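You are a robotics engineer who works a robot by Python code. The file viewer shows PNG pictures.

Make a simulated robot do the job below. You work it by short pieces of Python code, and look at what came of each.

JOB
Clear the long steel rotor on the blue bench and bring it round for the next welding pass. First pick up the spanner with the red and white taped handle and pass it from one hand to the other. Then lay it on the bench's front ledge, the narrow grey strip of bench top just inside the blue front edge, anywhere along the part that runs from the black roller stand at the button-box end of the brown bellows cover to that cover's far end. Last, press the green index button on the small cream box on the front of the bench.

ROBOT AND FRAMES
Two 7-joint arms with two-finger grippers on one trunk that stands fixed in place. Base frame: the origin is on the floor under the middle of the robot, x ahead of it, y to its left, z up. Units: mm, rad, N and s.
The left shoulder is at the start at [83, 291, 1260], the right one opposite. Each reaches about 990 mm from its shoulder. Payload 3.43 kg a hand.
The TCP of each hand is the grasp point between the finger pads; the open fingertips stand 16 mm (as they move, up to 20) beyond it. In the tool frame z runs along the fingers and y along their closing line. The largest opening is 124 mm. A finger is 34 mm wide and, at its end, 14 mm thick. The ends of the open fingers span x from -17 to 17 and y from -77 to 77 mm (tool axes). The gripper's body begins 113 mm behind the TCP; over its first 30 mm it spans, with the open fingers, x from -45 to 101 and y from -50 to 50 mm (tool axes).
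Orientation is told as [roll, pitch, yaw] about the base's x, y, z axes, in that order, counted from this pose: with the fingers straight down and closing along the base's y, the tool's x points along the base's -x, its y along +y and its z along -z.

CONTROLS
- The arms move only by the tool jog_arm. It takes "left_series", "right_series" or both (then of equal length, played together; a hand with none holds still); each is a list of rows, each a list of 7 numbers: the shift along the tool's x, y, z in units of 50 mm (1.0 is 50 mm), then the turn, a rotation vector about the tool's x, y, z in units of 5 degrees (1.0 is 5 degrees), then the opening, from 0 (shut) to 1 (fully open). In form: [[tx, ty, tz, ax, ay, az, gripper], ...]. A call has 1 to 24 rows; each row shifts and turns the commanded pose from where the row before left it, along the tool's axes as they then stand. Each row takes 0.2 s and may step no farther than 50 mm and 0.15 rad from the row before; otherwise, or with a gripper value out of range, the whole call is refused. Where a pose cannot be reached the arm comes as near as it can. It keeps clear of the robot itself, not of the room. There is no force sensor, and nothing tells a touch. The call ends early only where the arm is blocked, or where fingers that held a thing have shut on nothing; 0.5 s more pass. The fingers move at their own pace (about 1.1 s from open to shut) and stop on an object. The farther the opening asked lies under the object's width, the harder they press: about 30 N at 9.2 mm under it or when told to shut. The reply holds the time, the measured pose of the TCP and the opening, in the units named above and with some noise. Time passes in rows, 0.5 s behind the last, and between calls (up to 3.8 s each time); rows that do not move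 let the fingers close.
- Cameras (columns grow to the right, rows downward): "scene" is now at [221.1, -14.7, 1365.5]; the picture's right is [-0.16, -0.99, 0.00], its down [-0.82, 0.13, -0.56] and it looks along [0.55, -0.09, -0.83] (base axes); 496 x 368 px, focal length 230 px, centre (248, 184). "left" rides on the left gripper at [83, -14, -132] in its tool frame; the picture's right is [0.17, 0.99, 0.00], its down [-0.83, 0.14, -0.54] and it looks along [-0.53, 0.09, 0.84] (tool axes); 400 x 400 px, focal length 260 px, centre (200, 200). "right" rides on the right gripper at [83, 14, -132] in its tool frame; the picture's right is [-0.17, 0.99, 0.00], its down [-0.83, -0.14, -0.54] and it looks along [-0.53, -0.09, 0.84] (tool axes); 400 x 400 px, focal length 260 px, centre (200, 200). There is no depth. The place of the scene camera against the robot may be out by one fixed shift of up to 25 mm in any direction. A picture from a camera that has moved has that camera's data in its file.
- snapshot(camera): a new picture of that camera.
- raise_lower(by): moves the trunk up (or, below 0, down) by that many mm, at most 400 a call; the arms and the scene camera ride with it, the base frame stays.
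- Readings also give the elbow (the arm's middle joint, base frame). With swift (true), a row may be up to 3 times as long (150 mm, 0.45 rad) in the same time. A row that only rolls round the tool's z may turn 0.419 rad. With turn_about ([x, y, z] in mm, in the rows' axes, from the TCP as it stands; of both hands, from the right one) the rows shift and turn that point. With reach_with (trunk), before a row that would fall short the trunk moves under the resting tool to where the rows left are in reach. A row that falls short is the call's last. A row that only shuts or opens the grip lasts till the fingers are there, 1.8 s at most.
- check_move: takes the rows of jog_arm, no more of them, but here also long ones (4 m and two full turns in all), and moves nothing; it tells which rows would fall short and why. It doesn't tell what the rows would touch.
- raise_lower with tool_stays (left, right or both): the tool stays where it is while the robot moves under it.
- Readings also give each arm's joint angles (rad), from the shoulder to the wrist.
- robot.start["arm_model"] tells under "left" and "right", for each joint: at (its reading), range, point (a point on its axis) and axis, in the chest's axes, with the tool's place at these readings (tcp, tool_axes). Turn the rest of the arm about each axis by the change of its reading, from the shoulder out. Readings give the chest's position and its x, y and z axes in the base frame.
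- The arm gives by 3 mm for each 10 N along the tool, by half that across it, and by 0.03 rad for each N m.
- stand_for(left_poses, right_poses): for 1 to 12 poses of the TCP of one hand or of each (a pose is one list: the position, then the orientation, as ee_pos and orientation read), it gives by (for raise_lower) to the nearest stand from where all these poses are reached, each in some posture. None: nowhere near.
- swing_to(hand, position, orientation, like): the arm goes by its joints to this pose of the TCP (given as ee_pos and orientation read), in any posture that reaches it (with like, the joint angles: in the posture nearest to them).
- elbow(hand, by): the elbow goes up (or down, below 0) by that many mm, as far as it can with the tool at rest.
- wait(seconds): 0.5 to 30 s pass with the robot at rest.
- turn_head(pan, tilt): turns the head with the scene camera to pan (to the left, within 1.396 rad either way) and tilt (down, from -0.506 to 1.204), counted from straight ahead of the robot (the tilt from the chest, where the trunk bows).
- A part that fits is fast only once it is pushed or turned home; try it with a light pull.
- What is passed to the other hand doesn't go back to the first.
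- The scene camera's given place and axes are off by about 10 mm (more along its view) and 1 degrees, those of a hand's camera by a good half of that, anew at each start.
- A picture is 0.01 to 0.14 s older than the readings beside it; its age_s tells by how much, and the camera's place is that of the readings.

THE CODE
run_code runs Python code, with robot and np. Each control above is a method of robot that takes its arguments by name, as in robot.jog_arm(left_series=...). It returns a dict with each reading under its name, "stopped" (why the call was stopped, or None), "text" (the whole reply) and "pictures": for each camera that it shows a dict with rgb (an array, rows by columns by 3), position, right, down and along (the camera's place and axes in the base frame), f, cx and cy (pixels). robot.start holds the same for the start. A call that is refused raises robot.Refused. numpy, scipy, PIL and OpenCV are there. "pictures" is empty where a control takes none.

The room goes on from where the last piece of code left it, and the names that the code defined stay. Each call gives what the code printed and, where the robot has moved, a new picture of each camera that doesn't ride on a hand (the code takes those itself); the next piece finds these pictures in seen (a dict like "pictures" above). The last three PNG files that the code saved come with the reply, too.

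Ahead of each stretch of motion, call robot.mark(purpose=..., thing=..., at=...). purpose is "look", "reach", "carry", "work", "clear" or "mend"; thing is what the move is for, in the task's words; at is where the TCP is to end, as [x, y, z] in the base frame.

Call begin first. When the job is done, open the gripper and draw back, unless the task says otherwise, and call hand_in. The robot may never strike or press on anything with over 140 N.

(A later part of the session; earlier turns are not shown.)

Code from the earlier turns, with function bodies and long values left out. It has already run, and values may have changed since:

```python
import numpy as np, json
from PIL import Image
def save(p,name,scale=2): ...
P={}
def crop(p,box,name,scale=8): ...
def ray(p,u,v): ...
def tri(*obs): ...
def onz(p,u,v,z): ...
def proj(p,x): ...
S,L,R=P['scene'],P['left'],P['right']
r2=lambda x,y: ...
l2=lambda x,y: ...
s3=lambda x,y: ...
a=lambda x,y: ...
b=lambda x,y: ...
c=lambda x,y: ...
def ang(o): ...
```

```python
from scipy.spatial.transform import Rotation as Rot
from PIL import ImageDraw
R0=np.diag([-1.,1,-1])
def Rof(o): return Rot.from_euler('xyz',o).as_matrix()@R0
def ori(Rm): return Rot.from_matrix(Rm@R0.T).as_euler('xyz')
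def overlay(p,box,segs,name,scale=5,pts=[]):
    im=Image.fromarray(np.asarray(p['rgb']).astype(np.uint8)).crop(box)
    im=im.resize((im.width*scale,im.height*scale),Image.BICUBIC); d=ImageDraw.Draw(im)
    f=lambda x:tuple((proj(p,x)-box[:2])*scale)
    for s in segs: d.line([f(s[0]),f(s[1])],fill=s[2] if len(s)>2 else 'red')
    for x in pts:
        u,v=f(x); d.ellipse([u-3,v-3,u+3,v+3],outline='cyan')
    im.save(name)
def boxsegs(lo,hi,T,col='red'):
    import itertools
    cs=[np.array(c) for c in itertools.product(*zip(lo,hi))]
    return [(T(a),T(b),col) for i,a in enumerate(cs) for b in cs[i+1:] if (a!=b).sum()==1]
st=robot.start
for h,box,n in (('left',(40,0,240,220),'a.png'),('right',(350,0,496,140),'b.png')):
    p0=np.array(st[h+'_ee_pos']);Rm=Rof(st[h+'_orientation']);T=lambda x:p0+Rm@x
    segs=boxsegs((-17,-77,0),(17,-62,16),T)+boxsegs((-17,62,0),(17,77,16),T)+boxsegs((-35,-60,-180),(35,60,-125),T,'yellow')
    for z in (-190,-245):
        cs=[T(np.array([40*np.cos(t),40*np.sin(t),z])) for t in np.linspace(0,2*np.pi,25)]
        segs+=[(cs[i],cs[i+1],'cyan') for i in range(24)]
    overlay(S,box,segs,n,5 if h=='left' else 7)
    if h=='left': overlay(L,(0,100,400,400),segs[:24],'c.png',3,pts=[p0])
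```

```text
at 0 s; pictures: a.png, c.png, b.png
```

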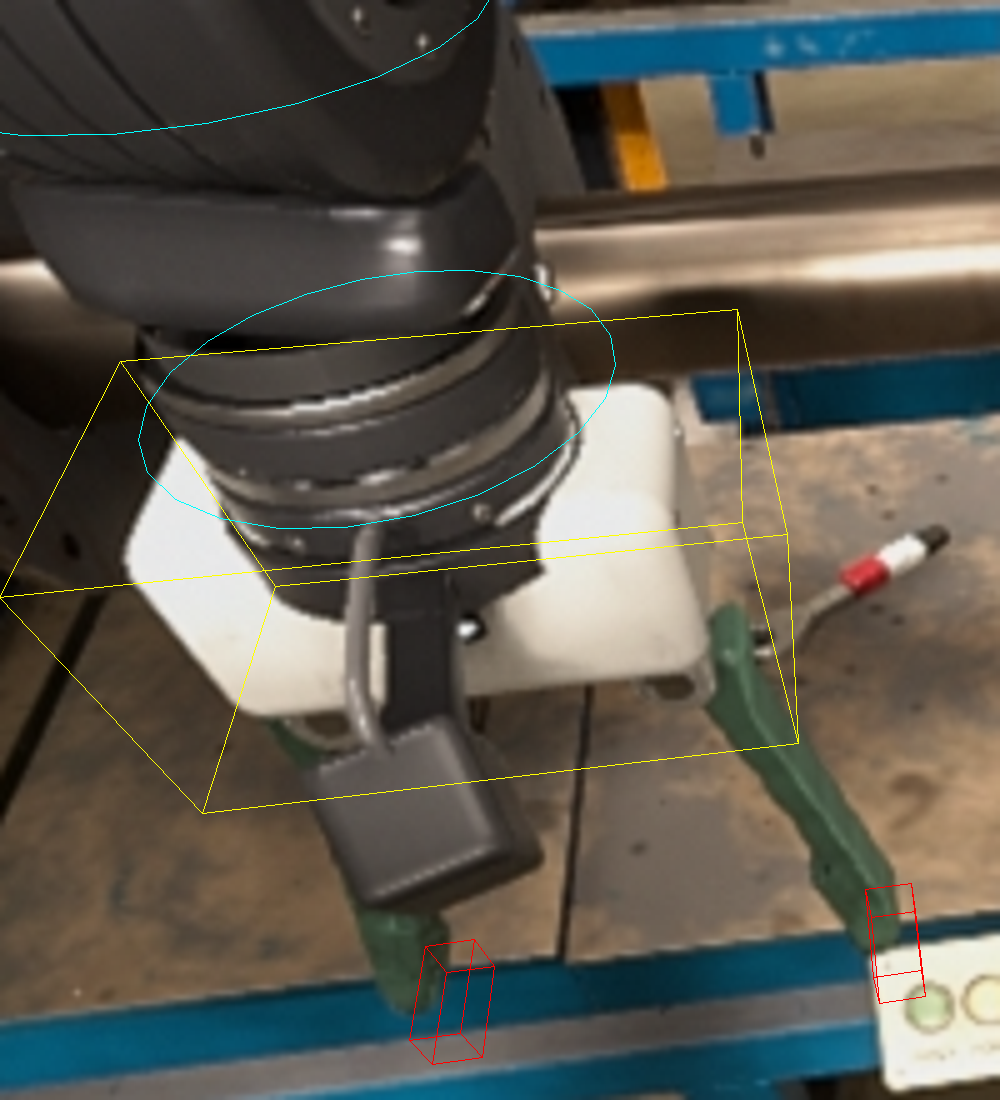

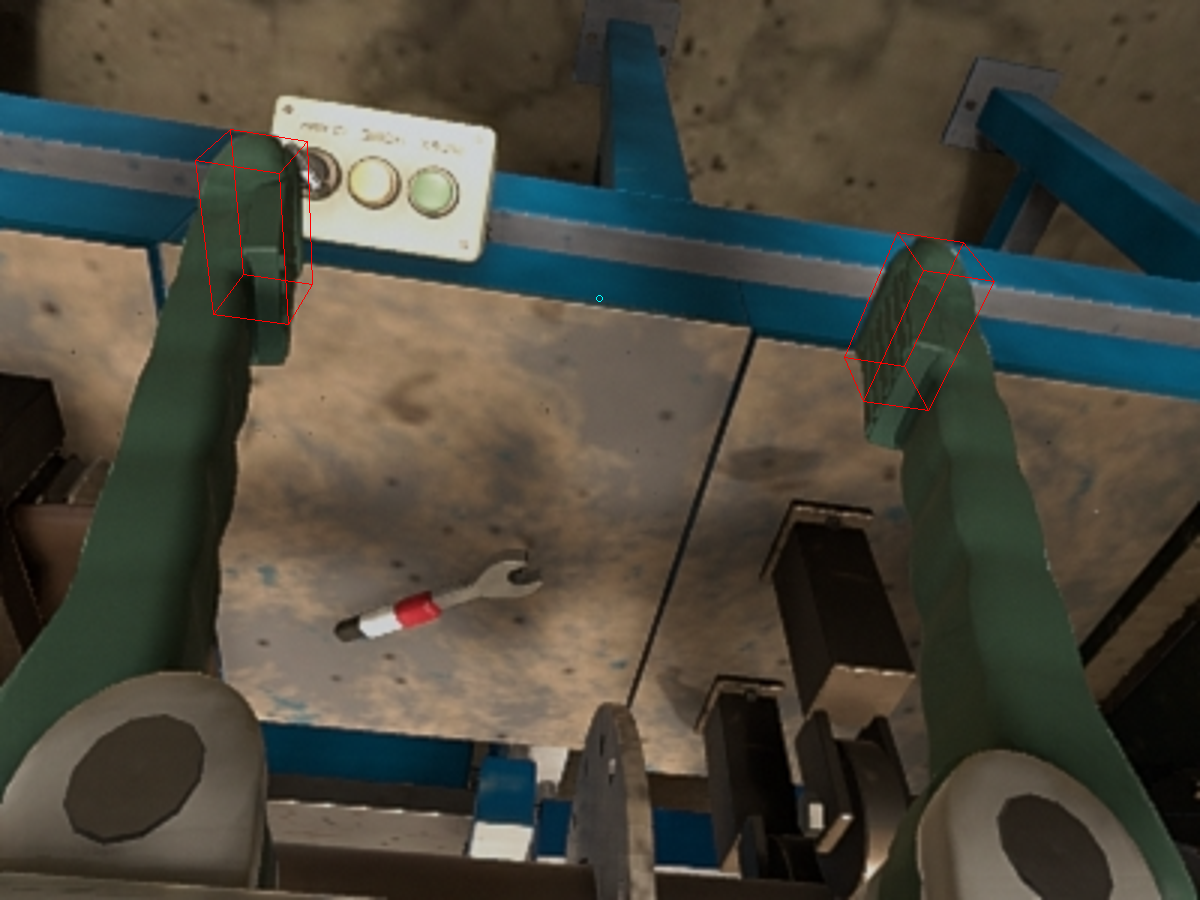

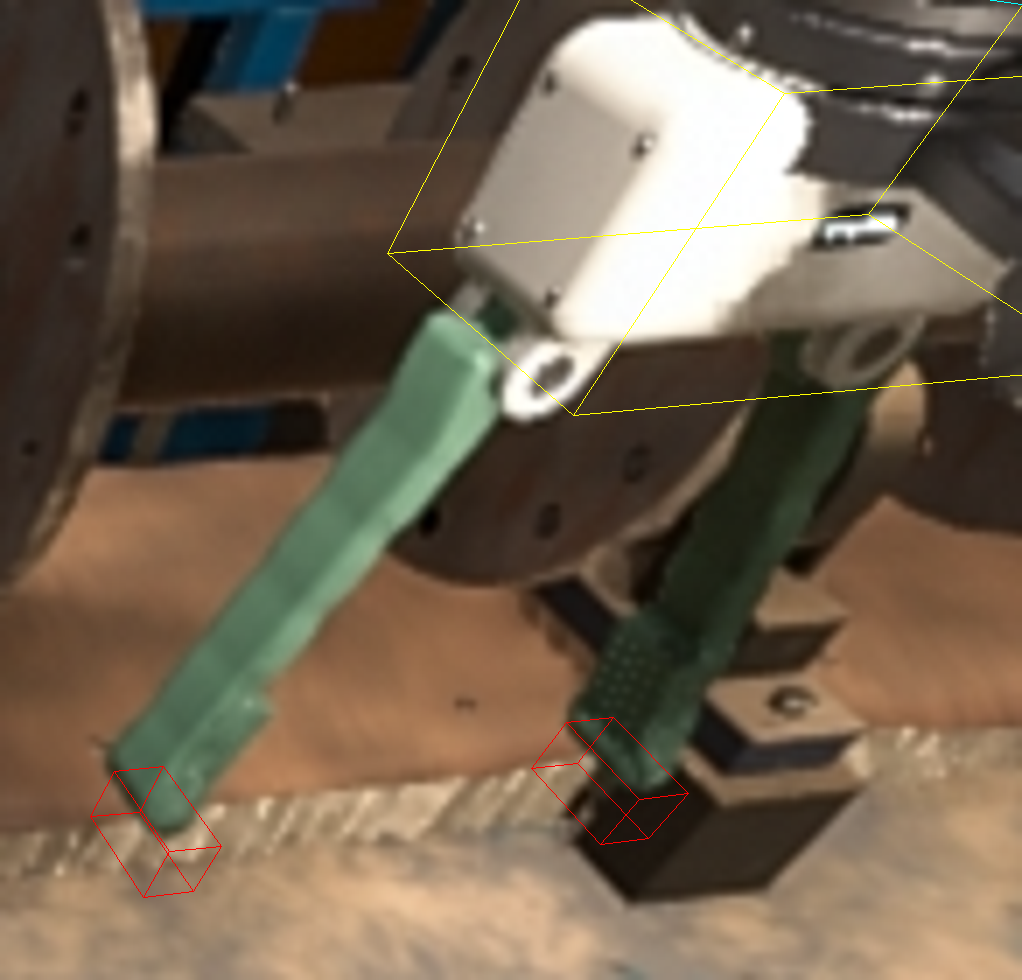

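```python
from scipy.spatial.transform import Slerp, RotationSpline
from scipy.interpolate import CubicSpline, PchipInterpolator
last=robot.start
def pose(h,r=None):
    r=r or last
    return np.array(r[h+'_ee_pos'],float),Rof(r[h+'_orientation'])
def rows_from(ps,Rs,gs):
    rows=[]
    for i in range(1,len(ps)):
        t=Rs[i-1].T@(ps[i]-ps[i-1])/50; a=Rot.from_matrix(Rs[i-1].T@Rs[i]).as_rotvec()/np.radians(5)
        rows.append([*map(float,t),*map(float,a),float(np.clip(gs[i],0,1))])
    return rows
def ease(n,r=0.25):
    t=(np.arange(n)+.5)/n; v=np.minimum(1,np.minimum(t,1-t)/r); s=np.r_[0,np.cumsum(v)]; return s/s[-1]
def path(way,n,knots=None):
    ps=np.array([w[0] for w in way],float);Rs=Rot.from_matrix([w[1] for w in way]);gs=[w[2] for w in way]
    if knots is None:
        d=[max(np.linalg.norm(ps[i+1]-ps[i])/50,(Rs[i].inv()*Rs[i+1]).magnitude()/.15,1e-3) for i in range(len(ps)-1)]
        knots=np.r_[0,np.cumsum(d)]/sum(d)
    s=np.clip(ease(n),0,knots[-1])
    return PchipInterpolator(knots,ps)(s),Slerp(knots,Rs)(s).as_matrix(),np.interp(s,knots,gs)
def stepmax(rows):
    r=np.array(rows); return round(np.linalg.norm(r[:,:3],axis=1).max()*50,1),round(np.linalg.norm(r[:,3:6],axis=1).max()*np.radians(5),3)
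def show(r):
    print('stopped',r['stopped'],'t',r['t'])
    for h in ('left','right'): print(h,r[h+'_ee_pos'],r[h+'_orientation'],r[h+'_width'],r[h+'_joint angles'],r[h+'_elbow'])
    print('chest',r['chest position'],r['trunk travel left (down, up)'])
def Rg(yaw,lean,slope):
    # yaw: heading of the fingers' lean; lean about closing axis; slope about the horizontal heading
    return Rot.from_euler('z',yaw,degrees=True).as_matrix()@Rot.from_euler('x',slope,degrees=True).as_matrix()@Rot.from_euler('y',-lean,degrees=True).as_matrix()@R0
def boxpts(lo,hi,st=8):
    g=[np.linspace(l,h,max(2,int((h-l)/st)+1)) for l,h in zip(lo,hi)]
    return np.array(np.meshgrid(*g)).reshape(3,-1).T
def cyl(r,z0,z1): return np.array([[r*np.cos(t),r*np.sin(t),z] for t in np.linspace(0,2*np.pi,32) for z in np.arange(z0,z1+1,8)])
def hand_pts(h):
    s=-1 if h=='left' else 1
    return dict(body=boxpts((-24,-51,-172),(24,51,-108)),wrist=cyl(38,-215,-165),house=cyl(48,-290,-215),cam=boxpts((62,s*14-22,-165),(108,s*14+22,-120)),fing=boxpts((-12,-52,-110),(12,52,-60)))
HP={h:hand_pts(h) for h in('left','right')}
W=dict(ax=841,az=1047,r=43,R=121,discs=[(135,149),(-120,-104),(-385,-368),(-650,-630),(397,412)],top=835)
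def clear(p,Rm,h='left'):
    out={}
    for k,q in HP[h].items():
        x=p+q@Rm.T; rad=np.hypot(x[:,0]-W['ax'],x[:,2]-W['az'])
        ds={'tube':(rad-W['r']).min(),'bench':np.hypot(np.maximum(x[:,2]-W['top'],0),np.maximum(580-x[:,0],0)).min(),
            'disc':min(np.hypot(np.maximum(rad-W['R'],0),np.maximum(np.maximum(a-x[:,1],x[:,1]-b),0)).min() for a,b in W['discs'])}
        for n,d in ds.items():
            if n not in out or d<out[n][0]: out[n]=(round(float(d)),k)
    return out
for yaw,lean,slope in [(-59,30,22),(-50,33,16),(-40,36,10),(-35,38,8),(-30,40,3),(-25,40,0),(-35,45,8),(-40,48,12),(-45,45,20)]:
    Rm=Rg(yaw,lean,slope); p=np.array([843,7,857.])
    print(yaw,lean,slope,(-Rm[:,2]).round(2),clear(p,Rm))
Rm=Rg(-38,38,10)
print(robot.stand_for(left_poses=[[843,7,857,*ori(Rm)]])['text'])
p0,Rl0=pose('left')
rows=rows_from([p0,np.array([740,40,920.]),np.array([843,7,857.])],[Rl0,Rm,Rm],[1,.5,.5])
print(robot.check_move(left_series=rows))
```

```text
-59 30 22 [-0.54  0.26  0.8 ] {'tube': (5, 'body'), 'bench': (45, 'fing'), 'disc': (14, 'house')}
-50 33 16 [-0.53  0.27  0.81] {'tube': (5, 'body'), 'bench': (50, 'fing'), 'disc': (12, 'house')}
-40 36 10 [-0.54  0.27  0.8 ] {'tube': (12, 'body'), 'bench': (49, 'cam'), 'disc': (13, 'house')}
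-35 38 8 [-0.57  0.26  0.78] {'tube': (19, 'body'), 'bench': (45, 'cam'), 'disc': (17, 'house')}
-30 40 3 [-0.58  0.29  0.76] {'tube': (26, 'body'), 'bench': (43, 'cam'), 'disc': (12, 'house')}
-25 40 0 [-0.58  0.27  0.77] {'tube': (31, 'body'), 'bench': (45, 'cam'), 'disc': (16, 'house')}
-35 45 8 [-0.64  0.32  0.7 ] {'tube': (36, 'body'), 'bench': (25, 'cam'), 'disc': (11, 'house')}
-40 48 12 [-0.66  0.37  0.65] {'tube': (41, 'body'), 'bench': (15, 'cam'), 'disc': (7, 'house')}
-45 45 20 [-0.67  0.33  0.66] {'tube': (37, 'body'), 'bench': (18, 'cam'), 'disc': (16, 'house')}
by: -300.0
{'stopped': None, 'text': "left hand would fall short: row 1, 2 (row 1: the arm would meet the robot's body; short by 233.0 mm and 0.663 rad; another posture of the arm reaches the last pose; with reach_with the robot looks for a place from which the rows are in reach)", 'left hand would fall short': "row 1, 2 (row 1: the arm would meet the robot's body; short by 233.0 mm and 0.663 rad; another posture of the arm reaches the last pose; with reach_with the robot looks for a place from which the rows are in reach)", 'pictures': {}}
at 0 s; pictures: scene
```

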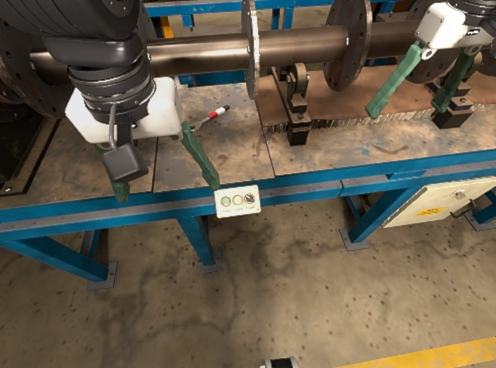

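```python
from scipy.optimize import least_squares
AM=robot.start['arm_model']
def chest(r=None):
    r=r or last
    return np.array(r['chest position'],float),np.array(r['chest axes'],float).T
def rotm(a,t):
    K=np.array([[0,-a[2],a[1]],[a[2],0,-a[0]],[-a[1],a[0],0]]); return np.eye(3)+np.sin(t)*K+(1-np.cos(t))*K@K
def fk(h,q,ch=None):
    m=AM[h]; cp,cR=ch or chest(); Rm=cR.copy(); t=cp.copy(); pts=[]
    for i in range(7):
        p=np.array(m['point'][i]);a=np.array(m['axis'][i]);a=a/np.linalg.norm(a)
        pts.append(Rm@p+t); Q=rotm(a,q[i]-m['at'][i]); t=t+Rm@(p-Q@p); Rm=Rm@Q
    return Rm@np.array(m['tcp'])+t,Rm@np.array(m['tool_axes']).T,np.array(pts)
for h in('left','right'):
    p,Rm,pts=fk(h,last[h+'_joint angles']); print(p.round(1),ori(Rm).round(3),pts.round())
def ik(h,p,Rm,q0,ch=None,w=0.01):
    lo,hi=np.array(AM[h]['range']).T
    def f(q):
        a,b,_=fk(h,q,ch); return np.r_[(a-p)/100,Rot.from_matrix(b@Rm.T).as_rotvec()*2,w*(q-q0)]
    s=least_squares(f,np.clip(q0,lo+1e-3,hi-1e-3),bounds=(lo,hi),max_nfev=60)
    return s.x,np.linalg.norm(s.fun[:6])
def postures(h,p,Rm,n=40,ch=None):
    lo,hi=np.array(AM[h]['range']).T; rng=np.random.default_rng(0); out=[]
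    for i in range(n):
        q,e=ik(h,np.array(p,float),Rm,rng.uniform(lo,hi),ch)
        if e<0.01: out.append(q)
    out.sort(key=lambda q:q[2])
    for q in out: print(q.round(2),'marg',np.minimum(q-lo,hi-q).min().round(2),'elbow',fk(h,q,ch)[2][3].round())
    return out
Rgr=Rg(-36,40,8)
o=postures('left',[843,7,857],Rgr)
for p in ([843,7,857],[740,40,920]):
    print(robot.stand_for(left_poses=[[*p,*map(float,ori(Rgr))]])['text'])
```

```text
[ 428.9   68.4 1059.3] [ 0.    -0.     0.002] [[  83.  215. 1260.]
 [  83.  290. 1260.]
 [ 185.  317. 1307.]
 [ 431.  349. 1417.]
 [ 401.   77. 1379.]
 [ 429.   68. 1304.]
 [ 429.   68. 1249.]]
[ 538.8 -381.9 1070.6] [-0.    -0.002  0.001] [[  83. -217. 1260.]
 [  83. -292. 1260.]
 [ 140. -364. 1330.]
 [ 300. -519. 1485.]
 [ 504. -361. 1385.]
 [ 538. -382. 1316.]
 [ 538. -382. 1261.]]
[ 2.07 -0.01 -2.24  0.91 -0.42 -0.05  2.03] marg 0.32 elbow [ 467.  261. 1232.]
[ 2.03  0.02 -2.11  0.9  -0.48 -0.1   1.91] marg 0.42 elbow [ 467.  270. 1219.]
[ 1.84  0.08 -1.61  0.85 -0.65 -0.3   1.49] marg 0.48 elbow [ 457.  289. 1164.]
[ 1.79  0.08 -1.48  0.84 -0.68 -0.37  1.38] marg 0.49 elbow [ 453.  291. 1149.]
[ 1.76  0.08 -1.4   0.84 -0.69 -0.41  1.31] marg 0.49 elbow [ 450.  291. 1140.]
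[ 1.56  0.04 -0.9   0.84 -0.68 -0.69  0.85] marg 0.44 elbow [ 426.  280. 1082.]
[ 1.5   0.01 -0.75  0.86 -0.64 -0.77  0.7 ] marg 0.41 elbow [ 416.  272. 1066.]
[ 1.48 -0.01 -0.69  0.86 -0.61 -0.8   0.62] marg 0.39 elbow [ 412.  267. 1058.]
[ 1.42 -0.05 -0.56  0.88 -0.55 -0.88  0.44] marg 0.35 elbow [ 401.  255. 1043.]
[ 1.28 -0.4   0.05  0.94  0.21 -1.03 -0.77] marg 0.0 elbow [ 351.  142. 1025.]
[ 1.28 -0.4   0.05  0.94  0.21 -1.03 -0.77] marg 0.0 elbow [ 351.  142. 1025.]
[ 1.28 -0.4   0.05  0.94  0.21 -1.03 -0.77] marg 0.0 elbow [ 351.  142. 1025.]
by: -300.0
by: 0.0
at 0 s; pictures: scene
```

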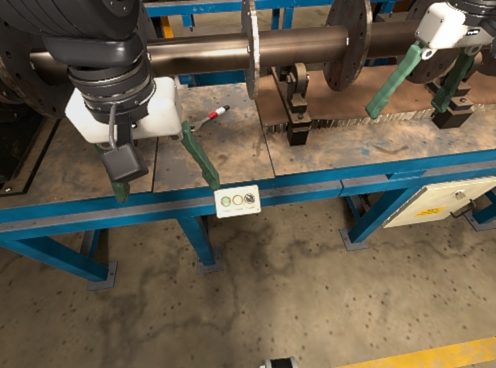

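```python
FL=np.diag([-1.,-1,1])
def Rf(yaw,lean,slope=0): return Rg(yaw,lean,slope)@FL
W['boxes']={'standL':((703,243,835),(790,298,1030)),'standR':((688,-275,835),(1000,-222,930)),'standR2':((688,-775,835),(1000,-680,930)),'bellows':((745,-1200,835),(1000,-150,880)),'box':((495,-95,740),(590,25,870))}
def wdist(x):
    rad=np.hypot(x[:,0]-W['ax'],x[:,2]-W['az'])
    ds={'tube':(rad-W['r']).min(),'bench':np.hypot(np.maximum(x[:,2]-W['top'],0),np.maximum(580-x[:,0],0)).min(),
        'disc':min(np.hypot(np.maximum(rad-W['R'],0),np.maximum(np.maximum(a-x[:,1],x[:,1]-b),0)).min() for a,b in W['discs'])}
    for n,(lo,hi) in W['boxes'].items(): ds[n]=np.linalg.norm(np.maximum(np.maximum(np.array(lo)-x,x-np.array(hi)),0),axis=1).min()
    return ds
def clear(p,Rm,h='left',q=None,lim=90):
    out={}; parts=[(k,p+v@Rm.T,0) for k,v in HP[h].items()]
    if q is not None:
        pts=fk(h,q)[2]; parts+=[('j56',np.linspace(pts[4],pts[5],8),50),('fore',np.linspace(pts[3],pts[4],20),55)]
    for k,x,r in parts:
        for n,d in wdist(x).items():
            if n not in out or d-r<out[n][0]: out[n]=(round(float(d-r)),k)
    return {k:v for k,v in out.items() if v[0]<lim}
q0=np.array([1.9,0.1,-1.8,1.0,-.5,0,-1.5])
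for yaw in(-35,-40,-45,-50):
  for lean in (62,66,70,74):
    Rm=Rf(yaw,lean); p=np.array([838,14,856.]); q,e=ik('left',p,Rm,q0)
    print(yaw,lean,q.round(2),round(e,3),clear(p,Rm,q=q))
Rm=Rf(-42,70)
print(robot.stand_for(left_poses=[[838,14,856,*map(float,ori(Rm))]])['text'])
way=[(p0,Rl0,1),(np.array([560,80,990.]),Rf(-110,30),.7),(np.array([720,70,900.]),Rm,.5),(np.array([838,14,856.]),Rm,.5)]
rows=rows_from(*zip(*way)); print(robot.check_move(left_series=rows)['text'])
way.pop(1)
rows=rows_from(*zip(*way)); print(np.round(rows,1),robot.check_move(left_series=rows)['text'])
```

```text
-35 62 [ 1.75  0.28 -1.81  1.11 -0.03 -0.26 -1.6 ] 0.0 {'tube': (5, 'cam'), 'bench': (39, 'fing'), 'disc': (4, 'body'), 'standL': (44, 'fore')}
-35 66 [ 1.71  0.29 -1.81  1.1   0.08 -0.25 -1.65] 0.0 {'tube': (14, 'cam'), 'bench': (34, 'fing'), 'disc': (13, 'body'), 'standL': (50, 'fore')}
-35 70 [ 1.67  0.29 -1.8   1.08  0.18 -0.23 -1.7 ] 0.0 {'tube': (23, 'cam'), 'bench': (30, 'fing'), 'disc': (15, 'cam'), 'standL': (54, 'j56')}
-35 74 [ 1.63  0.28 -1.79  1.05  0.28 -0.2  -1.74] 0.0 {'tube': (32, 'cam'), 'bench': (26, 'fing'), 'disc': (12, 'cam'), 'standL': (57, 'j56')}
-40 62 [ 1.75  0.29 -1.8   1.07 -0.04 -0.14 -1.65] 0.0 {'tube': (2, 'cam'), 'bench': (39, 'fing'), 'disc': (0, 'body'), 'standL': (31, 'fore')}
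-40 66 [ 1.71  0.3  -1.79  1.06  0.06 -0.12 -1.69] 0.0 {'tube': (10, 'cam'), 'bench': (34, 'fing'), 'disc': (7, 'body'), 'standL': (34, 'j56')}
-40 70 [ 1.67  0.3  -1.78  1.04  0.16 -0.1  -1.73] 0.0 {'tube': (19, 'cam'), 'bench': (30, 'fing'), 'disc': (7, 'cam'), 'standL': (36, 'j56')}
-40 74 [ 1.63  0.29 -1.77  1.01  0.25 -0.06 -1.77] 0.0 {'tube': (28, 'cam'), 'bench': (26, 'fing'), 'disc': (3, 'cam'), 'standL': (37, 'j56')}
-45 62 [ 1.75  0.29 -1.79  1.01 -0.05 -0.01 -1.69] 0.0 {'tube': (-1, 'cam'), 'bench': (39, 'fing'), 'disc': (0, 'body'), 'standL': (16, 'j56')}
-45 66 [ 1.71  0.3  -1.78  1.    0.04  0.01 -1.73] 0.0 {'tube': (7, 'cam'), 'bench': (34, 'fing'), 'disc': (1, 'body'), 'standL': (17, 'j56')}
-45 70 [ 1.67  0.3  -1.76  0.98  0.13  0.04 -1.76] 0.0 {'tube': (15, 'cam'), 'bench': (30, 'fing'), 'disc': (1, 'cam'), 'standL': (18, 'j56')}
-45 74 [ 1.62  0.29 -1.75  0.95  0.21  0.08 -1.79] 0.0 {'tube': (23, 'cam'), 'bench': (26, 'fing'), 'disc': (0, 'cam'), 'standL': (18, 'j56')}
-50 62 [ 1.76  0.28 -1.79  0.94 -0.07  0.13 -1.74] 0.0 {'tube': (-6, 'cam'), 'bench': (39, 'fing'), 'disc': (0, 'body'), 'standL': (0, 'house')}
-50 66 [ 1.71  0.28 -1.77  0.93  0.01  0.15 -1.76] 0.0 {'tube': (3, 'cam'), 'bench': (34, 'fing'), 'disc': (0, 'body'), 'standL': (-1, 'j56')}
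-50 70 [ 1.67  0.28 -1.75  0.91  0.1   0.18 -1.79] 0.0 {'tube': (11, 'cam'), 'bench': (30, 'fing'), 'disc': (0, 'cam'), 'standL': (-1, 'j56')}
-50 74 [ 1.63  0.28 -1.72  0.87  0.17  0.23 -1.81] 0.0 {'tube': (19, 'cam'), 'bench': (26, 'fing'), 'disc': (0, 'cam'), 'standL': (-1, 'j56')}
by: -200.0
every row is in reach
[[ -5.8   0.    3.2  16.3   6.3 -23.3   0.5]
 [  0.   -0.7   2.7   0.    0.    0.    0.5]] every row is in reach
at 0 s; pictures: scene
```

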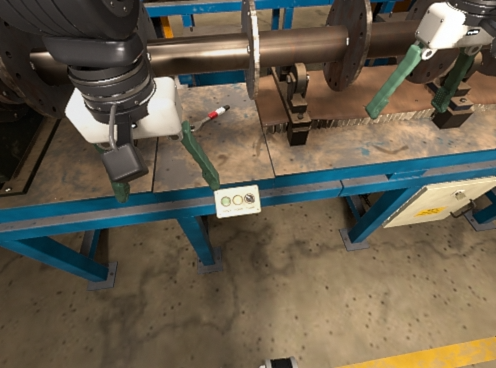

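```python
def hand_pts(h):
    s=-1 if h=='left' else 1
    rt=np.array([-s*.17,.99,0]);dn=np.array([-.83,-s*.14,-.54]);al=np.array([-.53,-s*.09,.84])
    cam=np.array([83,s*14,-132])+boxpts((-18,-18,-24),(18,18,2),6)@np.array([rt,dn,al])
    return dict(body=boxpts((-24,-51,-172),(24,51,-108)),motor=boxpts((-45,-32,-175),(0,32,-113)),wrist=cyl(38,-215,-165),house=cyl(48,-290,-215),cam=cam,brk=boxpts((30,-12,-185),(85,12,-155)),fing=boxpts((-12,-52,-110),(12,52,-60)))
HP={h:hand_pts(h) for h in('left','right')}
Rm=Rf(-36,70)
p0,Rl0=pose('left'); tgt=np.array([715,30,915.])
ps,Rs,gs=path([(p0,Rl0,1),(tgt,Rm,.5)],24)
rows=rows_from(ps,Rs,gs); print(stepmax(rows))
for i in range(0,25,4): print(i,clear(ps[i],Rs[i]))
ck=robot.check_move(left_series=rows)['text']; print(ck)
if ck.startswith('every'):
    robot.mark(purpose='reach',thing='spanner with the red and white taped handle',at=tgt.tolist())
    last=robot.jog_arm(left_series=rows); show(last); print(ori(Rm))
    L1=robot.snapshot(camera='left')['pictures']['left']; save(L1,'a.png',3)
    S1=robot.snapshot(camera='scene')['pictures']['scene']; save(S1,'b.png',3)
    R1=robot.snapshot(camera='right')['pictures']['right']
```

```text
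(np.float64(17.9), np.float64(0.146))
0 {}
4 {}
8 {}
12 {}
16 {'disc': (75, 'fing')}
20 {'bench': (89, 'motor'), 'disc': (59, 'fing'), 'box': (68, 'fing')}
24 {'bench': (76, 'motor'), 'disc': (59, 'fing'), 'box': (66, 'motor')}
every row is in reach
stopped None t 5.2
left [713.5, 29.6, 913.9] [-0.012, 1.221, 2.494] 61.3 [1.532, 0.579, -1.557, 1.719, 0.117, -0.543, -1.963] [371.5, 476.7, 1080.6]
right [537.6, -381.1, 1070.8] [0.0, 0.0, 0.0] 124.1 [-0.162, 2.461, 0.613, 1.901, -1.07, 0.515, 2.597] [301.6, -518.5, 1486.2]
chest [66.0, -0.6, 1270.0] [-417.0, 174.0]
[0.         1.22173048 2.51327412]
at 5 s; pictures: scene, a.png, b.png
```

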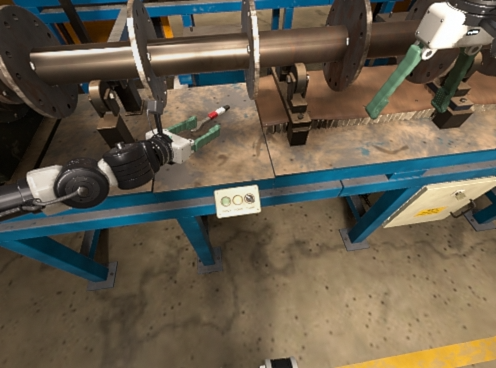

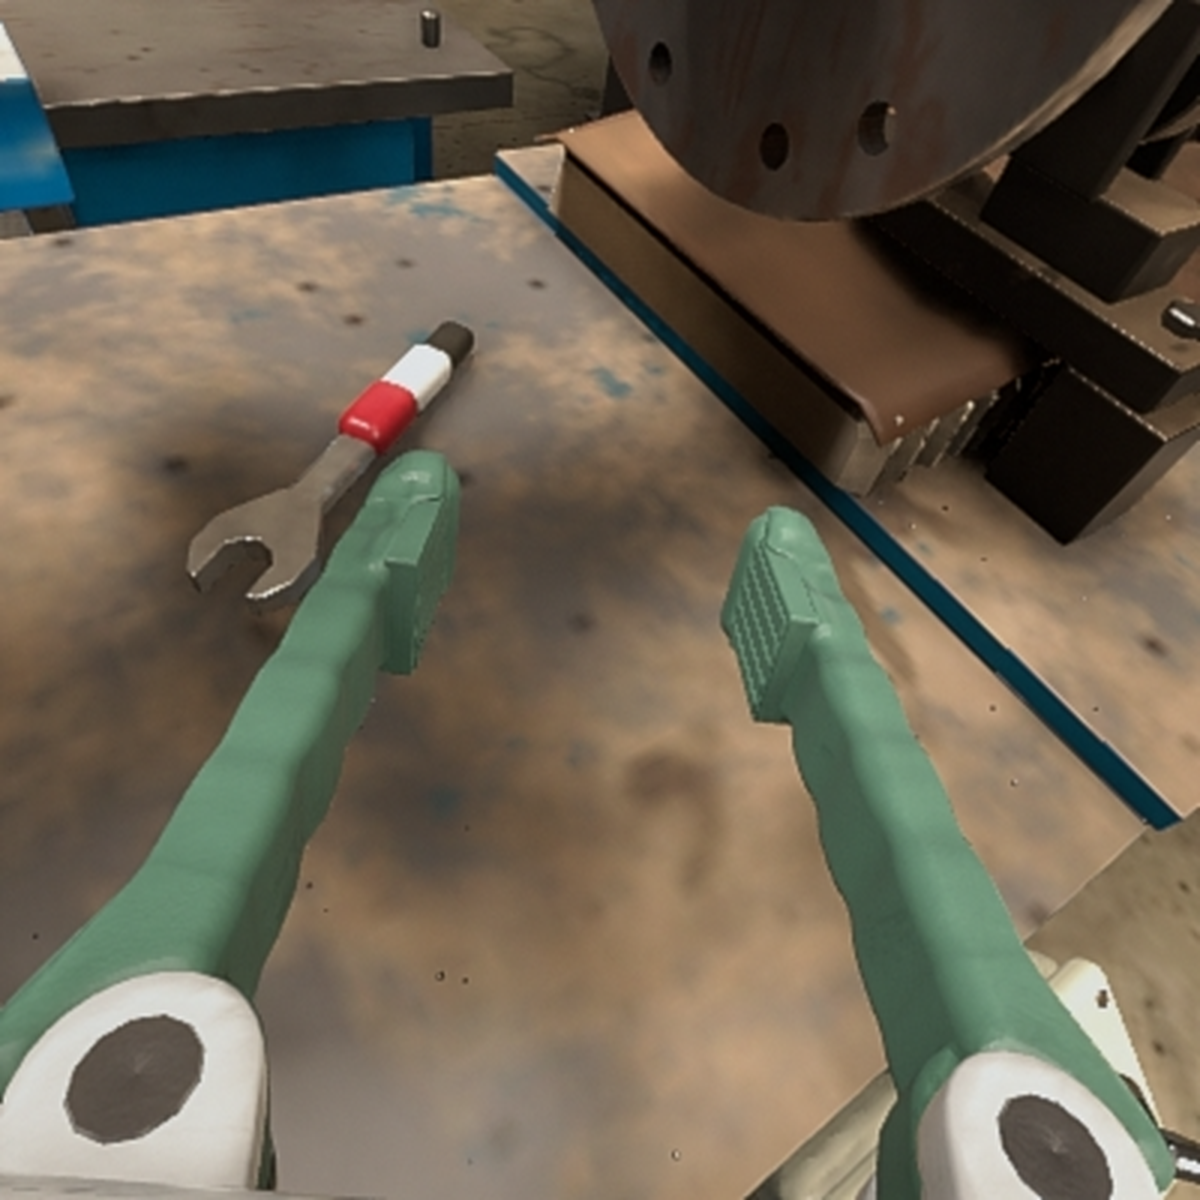

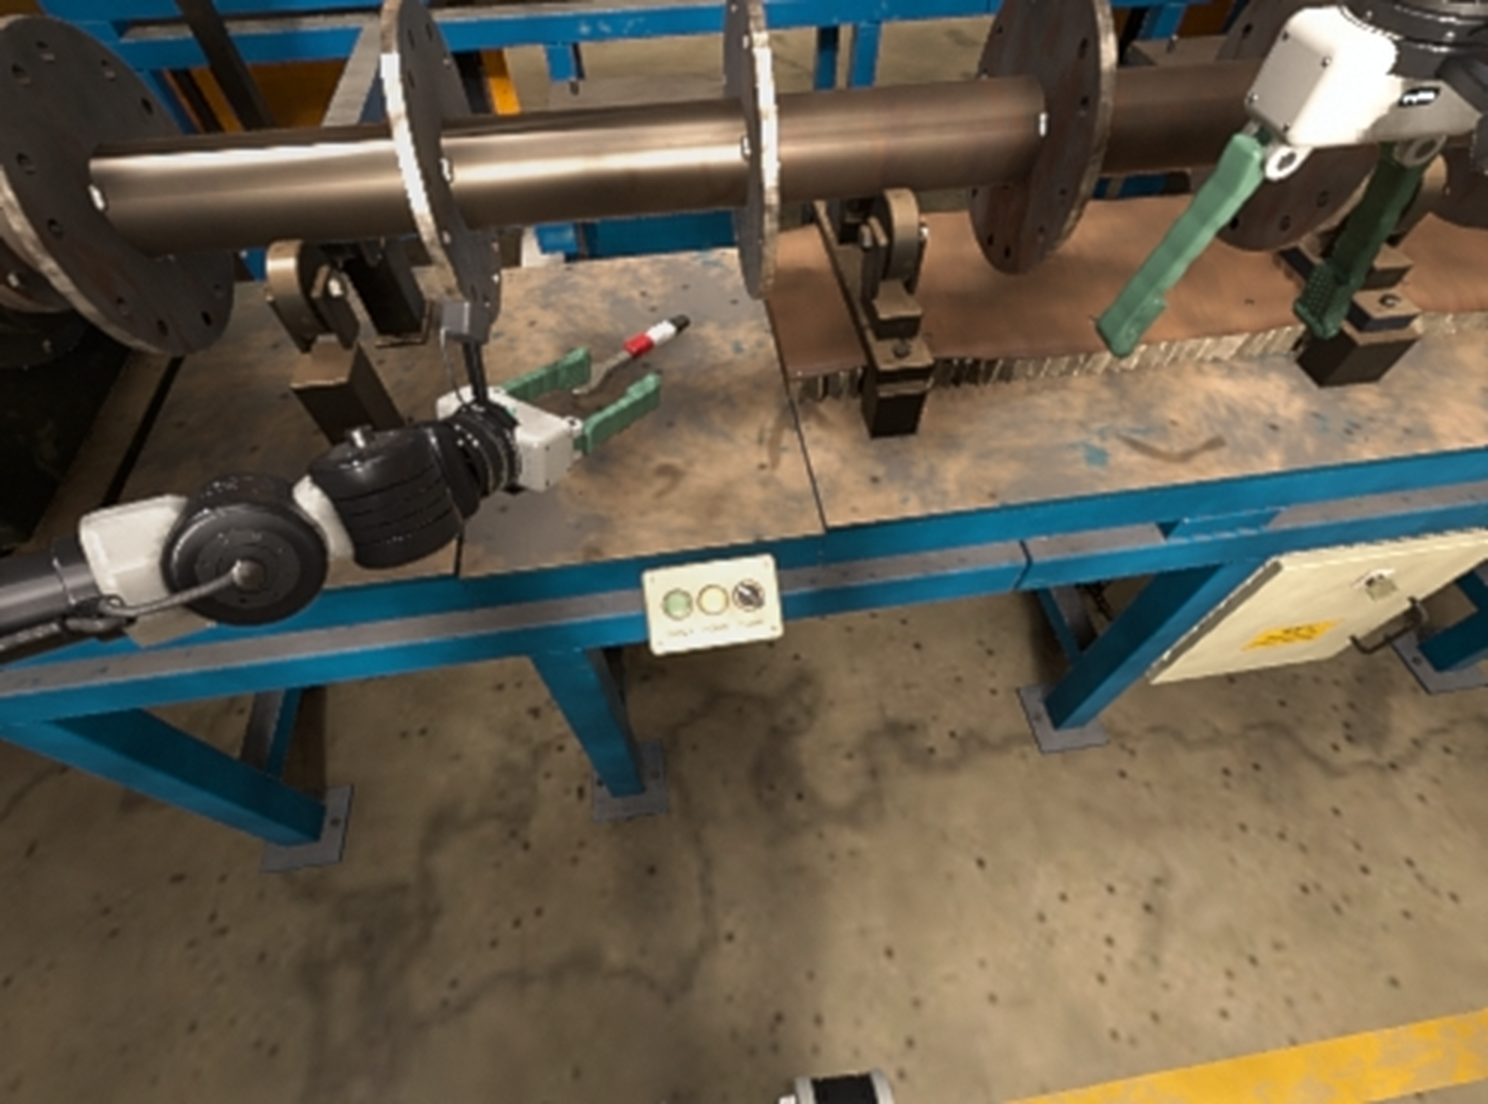

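```python
crop(L1,(40,70,240,220),'a.png',7)
crop(L1,(250,120,400,350),'b.png',6)
crop(S1,(90,0,270,180),'c.png',7)
print({k:v for k,v in L1.items() if k!='rgb'})
```

```text
{'position': array([ 645.8,   97. , 1037.7]), 'right': array([-0.538 , -0.8292,  0.1512]), 'down': array([-0.7185,  0.3574, -0.5967]), 'along': array([ 0.4408, -0.4297, -0.7881]), 'f': 259.7, 'cx': 200.0, 'cy': 200.0, 'age_s': 0.02}
at 5 s; pictures: a.png, b.png, c.png
```

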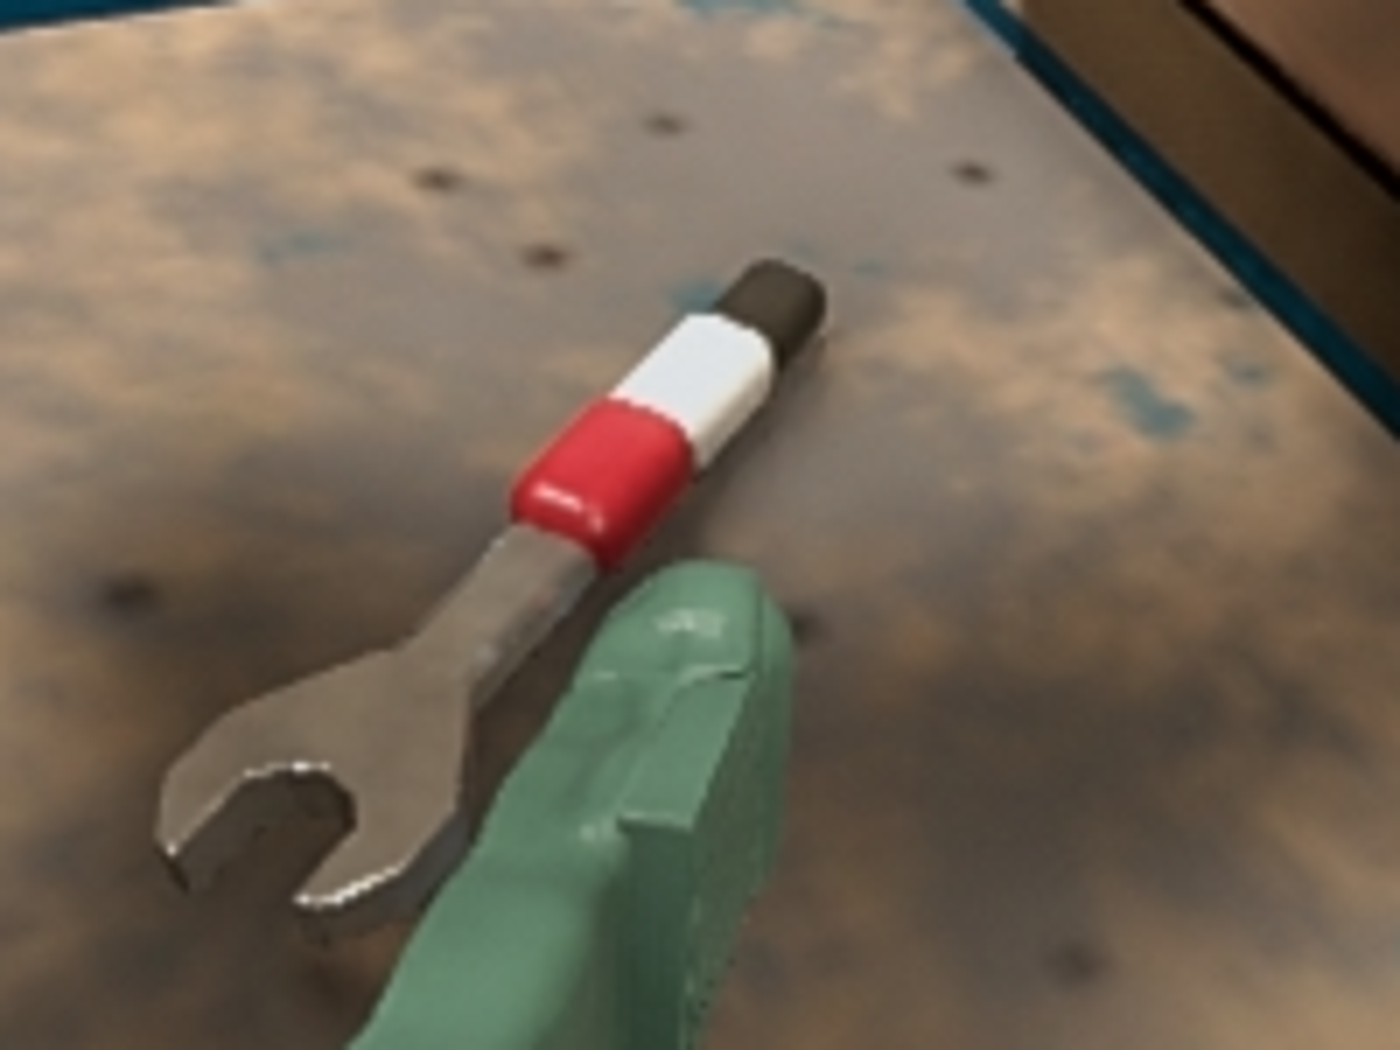

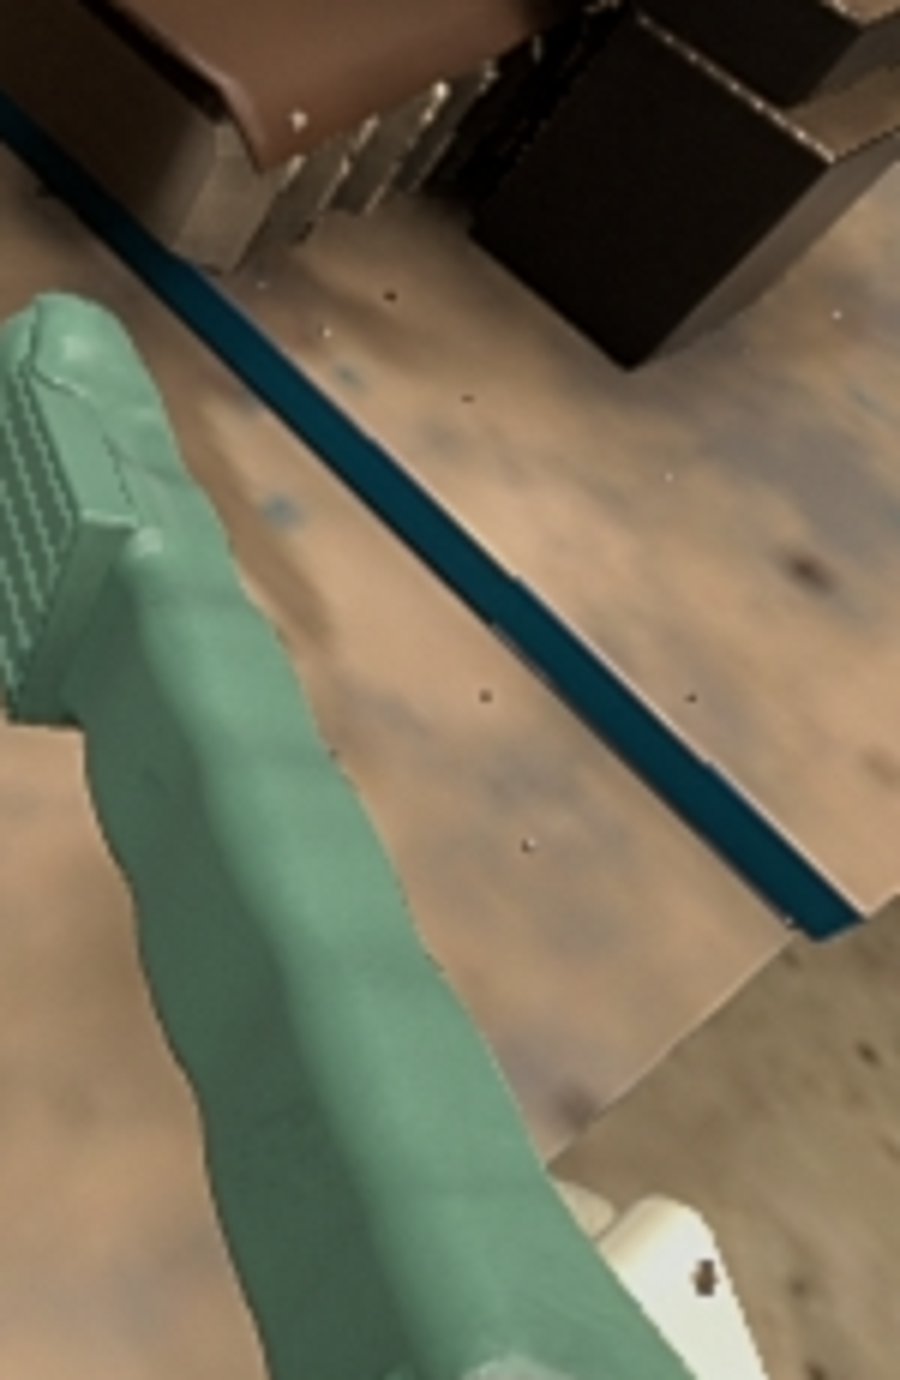

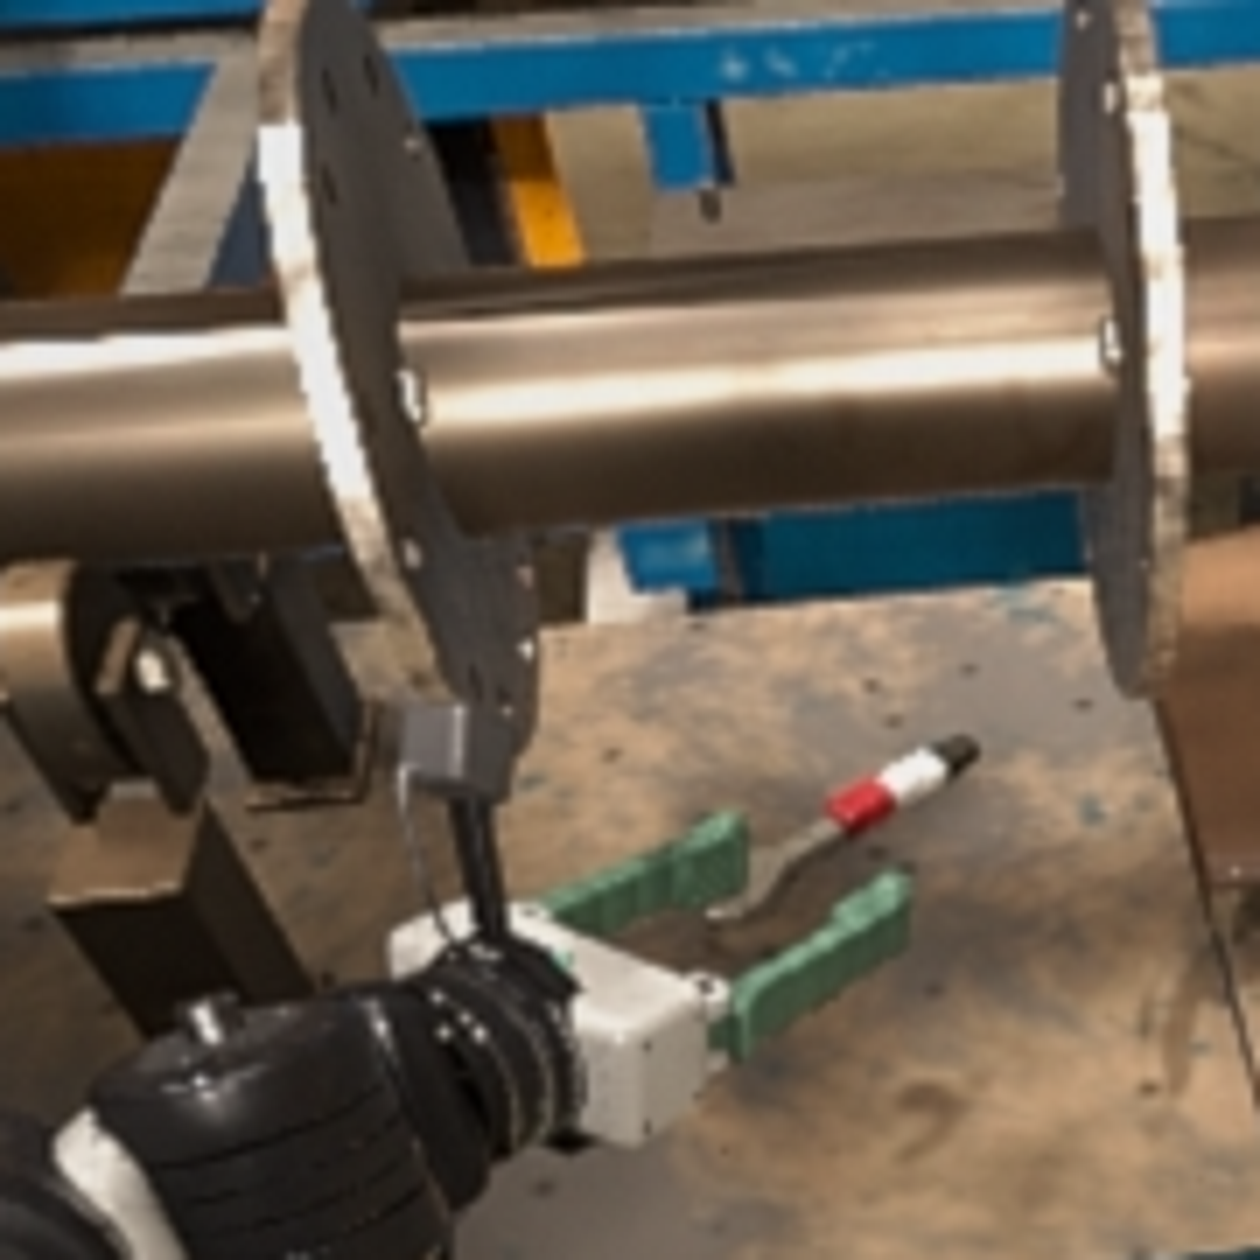

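```python
V={'S':(S,'scene'),'L0':(L,'left'),'L1':(L1,'left'),'R0':(R,'right')}
TP={'L0':pose('left',robot.start),'R0':pose('right',robot.start),'L1':pose('left')}
def cr(v,x0,y0,s): return lambda x,y:(v,x0+x/s,y0+y/s)
sa=cr('S',170,80,7); sc=cr('S',250,50,6); sd=cr('S',90,0,7); s3=cr('S',0,0,3); sL=cr('S',40,0,5); sR=cr('S',350,0,7)
l5=cr('L0',60,250,5); l6=cr('L0',80,120,6); l2=cr('L0',0,0,2); l3=cr('L0',0,100,3)
m7=cr('L1',40,70,7); m6=cr('L1',250,120,6); m3=cr('L1',0,0,3)
ra=cr('R0',150,30,5); rb=cr('R0',0,80,5); rc=cr('R0',100,250,5); r2=cr('R0',0,0,2)
F={ # name:(plane,obs)
'A':('l',[m7(970,172),l5(138,321),sa(524,144)]),
'B':('l',[m7(664,124),l5(260,380),sa(408,108)]),
'C':('l',[m7(543,256),l5(348,344),sa(334,161)]),
'D':('l',[m7(436,180),l5(367,384),sa(311,125)]),
'E':('l',[m7(130,595),l5(565,284),sa(146,261)]),
'F':('l',[m7(1076,962),l5(352,53),sa(374,429)]),
'blue':('l',[m7(1146,402),l5(146,205),sa(531,247)]),
'blue2':('l',[m3(443,800),l6(530,790)]),
'G':('l',[m3(62,242),l5(537,476)]),
'H':('l',[l5(646,368),sd(612,753)]),
'I':('l',[l5(362,190),sa(346,309)]),
'J':('l',[l5(392,213),sa(318,292)]),
'K':('l',[l3(665,415),sd(543,1187)]),
'sp1':('l',[m3(440,975),l6(165,676)]),
'sp2':('l',[m6(528,846),ra(1134,544)]),
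'sp3':('l',[m6(486,696),ra(1060,627)]),
'edge spot':('l',[m6(577,1108),]),
'rs':('r',[m6(806,571),ra(838,631),sa(852,558)]),
'stc':('r',[m6(630,371),ra(805,785),sa(841,464)]),
'stc2':('r',[ra(657,802),sa(947,454)]),
'seam':('r',[m6(864,917),ra(1058,444),sa(738,673)]),
'rs2':('r',[sc(485,691),ra(487,571)]),
'rs3':('r',[sc(1047,553),rb(313,581)]),
'rs4':('r',[sc(692,610),ra(122,728)]),
'rs5':('r',[sc(1207,549),rb(93,567)]),
'rs6':('r',[sc(211,718),ra(950,511)]),
'bolt':(None,[sc(303,396),ra(819,1027),m3(1182,312)]),
'sttop':(None,[m6(833,160),ra(860,886),sa(862,360)]),
'green':(None,[sa(391,850),l6(385,262)]),
'yellow':(None,[sa(474,840),l6(266,244)]),
'sTL':(None,[sa(333,792),l6(447,369),m6(706,1277)]),
'sBL':(None,[sa(353,941),l6(479,158)]),
'sBR':(None,[sa(616,906),l6(96,98),ra(1246,104)]),
'foot1':('f',[s3(592,821),l2(390,191)]),
'foot1b':('f',[s3(668,815),]),
'foot2':('f',[s3(1043,753),ra(1040,45),l2(35,122)]),
'foot2b':('f',[s3(1110,744),ra(857,77)]),
'foot3':('f',[s3(340,861),l2(650,238)]),
'foot3b':('f',[s3(260,871),l2(704,246)]),
'plate':(None,[sd(358,797),l5(897,380)]),
'post':(None,[sd(178,893),l5(1092,361)]),
'post2':(None,[sd(50,903),l5(1224,374)]),
'jawtip1':(None,[m7(168,852),l5(604,222)]),
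'jawtip2':(None,[m7(298,900),l5(577,186)]),
'hub':(None,[cr('S',130,0,5)(1088,205),rc(725,705)]),
}
F['foot1']=('f',[s3(668,815),l2(390,191)]); F['foot1b']=('f',[s3(592,821),l2(453,199)])
for k,(pl,obs) in F.items():
    if len(obs)>1: print(k,tri(*[(V[v][0],u,w) for v,u,w in obs]), [onz(V[v][0],u,w,{'l':828,'r':836,'f':8}[pl])[:2] for v,u,w in obs] if pl else '')
```

```text
A (array([ 990.4, -126. ,  793. ]), [2.4, 3.7, 6.1]) [array([937.6, -93.2]), array([ 927.5, -109.2]), array([ 952.9, -119. ])]
B (array([1033. ,  -65.4,  792.8]), [3.0, 3.7, 6.6]) [array([973. , -41.9]), array([965.8, -54.2]), array([993.7, -61.3])]
C (array([993.1, -19.5, 792.4]), [2.4, 3.7, 6.1]) [array([939.4,  -2.6]), array([929.4, -13.1]), array([954.4, -17.7])]
D (array([1031.1,   -9.3,  790.1]), [2.6, 3.4, 6.0]) [array([968.6,   6.5]), array([960.6,  -3.2]), array([987.1,  -8. ])]
E (array([917.6,  85.3, 797.8]), [2.4, 4.1, 6.4]) [array([880.4,  86. ]), array([867.2,  82.4]), array([889.9,  82. ])]
F (array([773.4, -20.6, 801.4]), [1.1, 5.9, 6.7]) [array([758.1,  -6.6]), array([736.5, -16. ]), array([756.2, -19.5])]
blue (array([ 896.5, -115.7,  795.9]), [2.2, 5.8, 8.0]) [array([860.5, -86.4]), array([ 842.9, -100.8]), array([ 870.1, -110.1])]
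blue2 (array([739. ,  53.9, 788.8]), [0.7, 0.7]) [array([724.5,  60.1]), array([700.4,  54.7])]
G (array([1091.4,   88.8,  795.6]), [0.9, 0.9]) [array([1033.3,   89.8]), array([1028.7,   86.1])]
H (array([1055.7,  147. ,  748.4]), [3.7, 3.7]) [array([925.1, 127.8]), array([951.1, 129.2])]
I (array([885.2, -16.3, 781.7]), [5.3, 5.3]) [array([817.7,  -9.8]), array([839.1, -13.9])]
J (array([913.2,  -2.6, 771.5]), [5.1, 5.1]) [array([830.7,   3.4]), array([853.5,  -1.3])]
K (array([619.5, 137.4, 875.6]), [6.5, 6.5]) [array([650.9, 147.9]), array([667.4, 154.2])]
sp1 (array([656.1,  19. , 868.6]), [68.0, 68.0]) [array([684.7,  80.4]), array([672.2, -58.7])]
sp2 (array([ 640. , -117. ,  805.8]), [2.1, 2.1]) [array([642.4, -97.5]), array([ 627.5, -130.8])]
sp3 (array([ 664.7, -135.1,  805.8]), [1.6, 1.6]) [array([ 664.2, -113.7]), array([ 651.3, -148.1])]
rs (array([ 649.6, -214.1,  818.7]), [3.7, 4.4, 6.1]) [array([ 650.6, -184.1]), array([ 637.4, -218.6]), array([ 640.4, -213.7])]
stc (array([ 702. , -222.2,  821.9]), [3.9, 3.6, 6.4]) [array([ 698. , -194.9]), array([ 690.5, -225. ]), array([ 694.1, -223.1])]
stc2 (array([ 690.7, -271.6,  835.9]), [1.4, 1.4]) [array([ 689.1, -272.2]), array([ 692.5, -271.6])]
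seam (array([ 600.5, -153.9,  816.8]), [2.9, 3.8, 3.2]) [array([ 606.9, -130.2]), array([ 590.2, -162.4]), array([ 588.7, -152.1])]
rs2 (array([ 601.1, -321.5,  836.7]), [0.4, 0.4]) [array([ 602.1, -321.9]), array([ 601. , -321.6])]
rs3 (array([ 621. , -607.1,  869. ]), [3.1, 3.1]) [array([ 644.5, -647.9]), array([ 640.6, -629.3])]
rs4 (array([ 628.2, -436.6,  846.6]), [0.4, 0.4]) [array([ 636.1, -445.3]), array([ 633.8, -438.5])]
rs5 (array([ 591.9, -648.6,  895.1]), [5.8, 5.8]) [array([ 633.9, -733.2]), array([ 623.6, -698.2])]
rs6 (array([ 608.3, -186.8,  831.7]), [1.6, 1.6]) [array([ 606.9, -185.1]), array([ 604.9, -189.8])]
bolt (array([ 732.9, -247.5,  909.8]), [8.7, 5.9, 4.5]) 
sttop (array([ 703.7, -224.9,  880.4]), [4.0, 3.3, 6.7]) 
green (array([528.3,  -2.4, 828.8]), [4.2, 4.2]) 
yellow (array([533.9, -34.9, 817.9]), [4.3, 4.3]) 
sTL (array([567.7,  -1.4, 847.1]), [21.8, 29.7, 51.4]) 
sBL (array([503.9,  16.7, 808.1]), [3.5, 3.5]) 
sBR (array([520.2, -91.1, 773.7]), [3.2, 5.0, 1.9]) 
foot1 (array([575.9,  77.2, -51.6]), [5.5, 5.5]) [array([557.4,  77.2]), array([568.5,  72.3])]
foot1b (array([537.1, 194.9, 137.3]), [2.4, 2.4]) [array([569. , 219.3]), array([561.8, 209.6])]
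foot2 (array([ 417. , -208.1,  842. ]), [87.7, 75.1, 46.3]) [array([ 558.4, -668.8]), array([574.7, 237.9]), array([ 558.5, -653.7])]
foot2b (array([ 407.8, -272.4,  917.4]), [75.4, 75.4]) [array([ 554.6, -808.3]), array([573.2,  98.8])]
foot3 (array([569.6, 670. ,   9.8]), [4.0, 4.0]) [array([570.9, 675.4]), array([569.2, 666.5])]
foot3b (array([553.8, 758.5,  84. ]), [9.1, 9.1]) [array([576.2, 815.5]), array([565.6, 795.3])]
plate (array([1048.8,  296.4,  742.7]), [2.3, 2.3]) 
post (array([847.1, 317.9, 852.9]), [0.8, 0.8]) 
post2 (array([843.7, 374.3, 856.2]), [1.9, 1.9]) 
jawtip1 (array([846.5,  95.7, 809. ]), [0.6, 0.6]) 
jawtip2 (array([840.7,  81.5, 795.6]), [0.7, 0.7]) 
hub (array([ 821.1, -375. , 1068.5]), [6.2, 6.2])
at 5 s; pictures: none, as the robot has not moved
```

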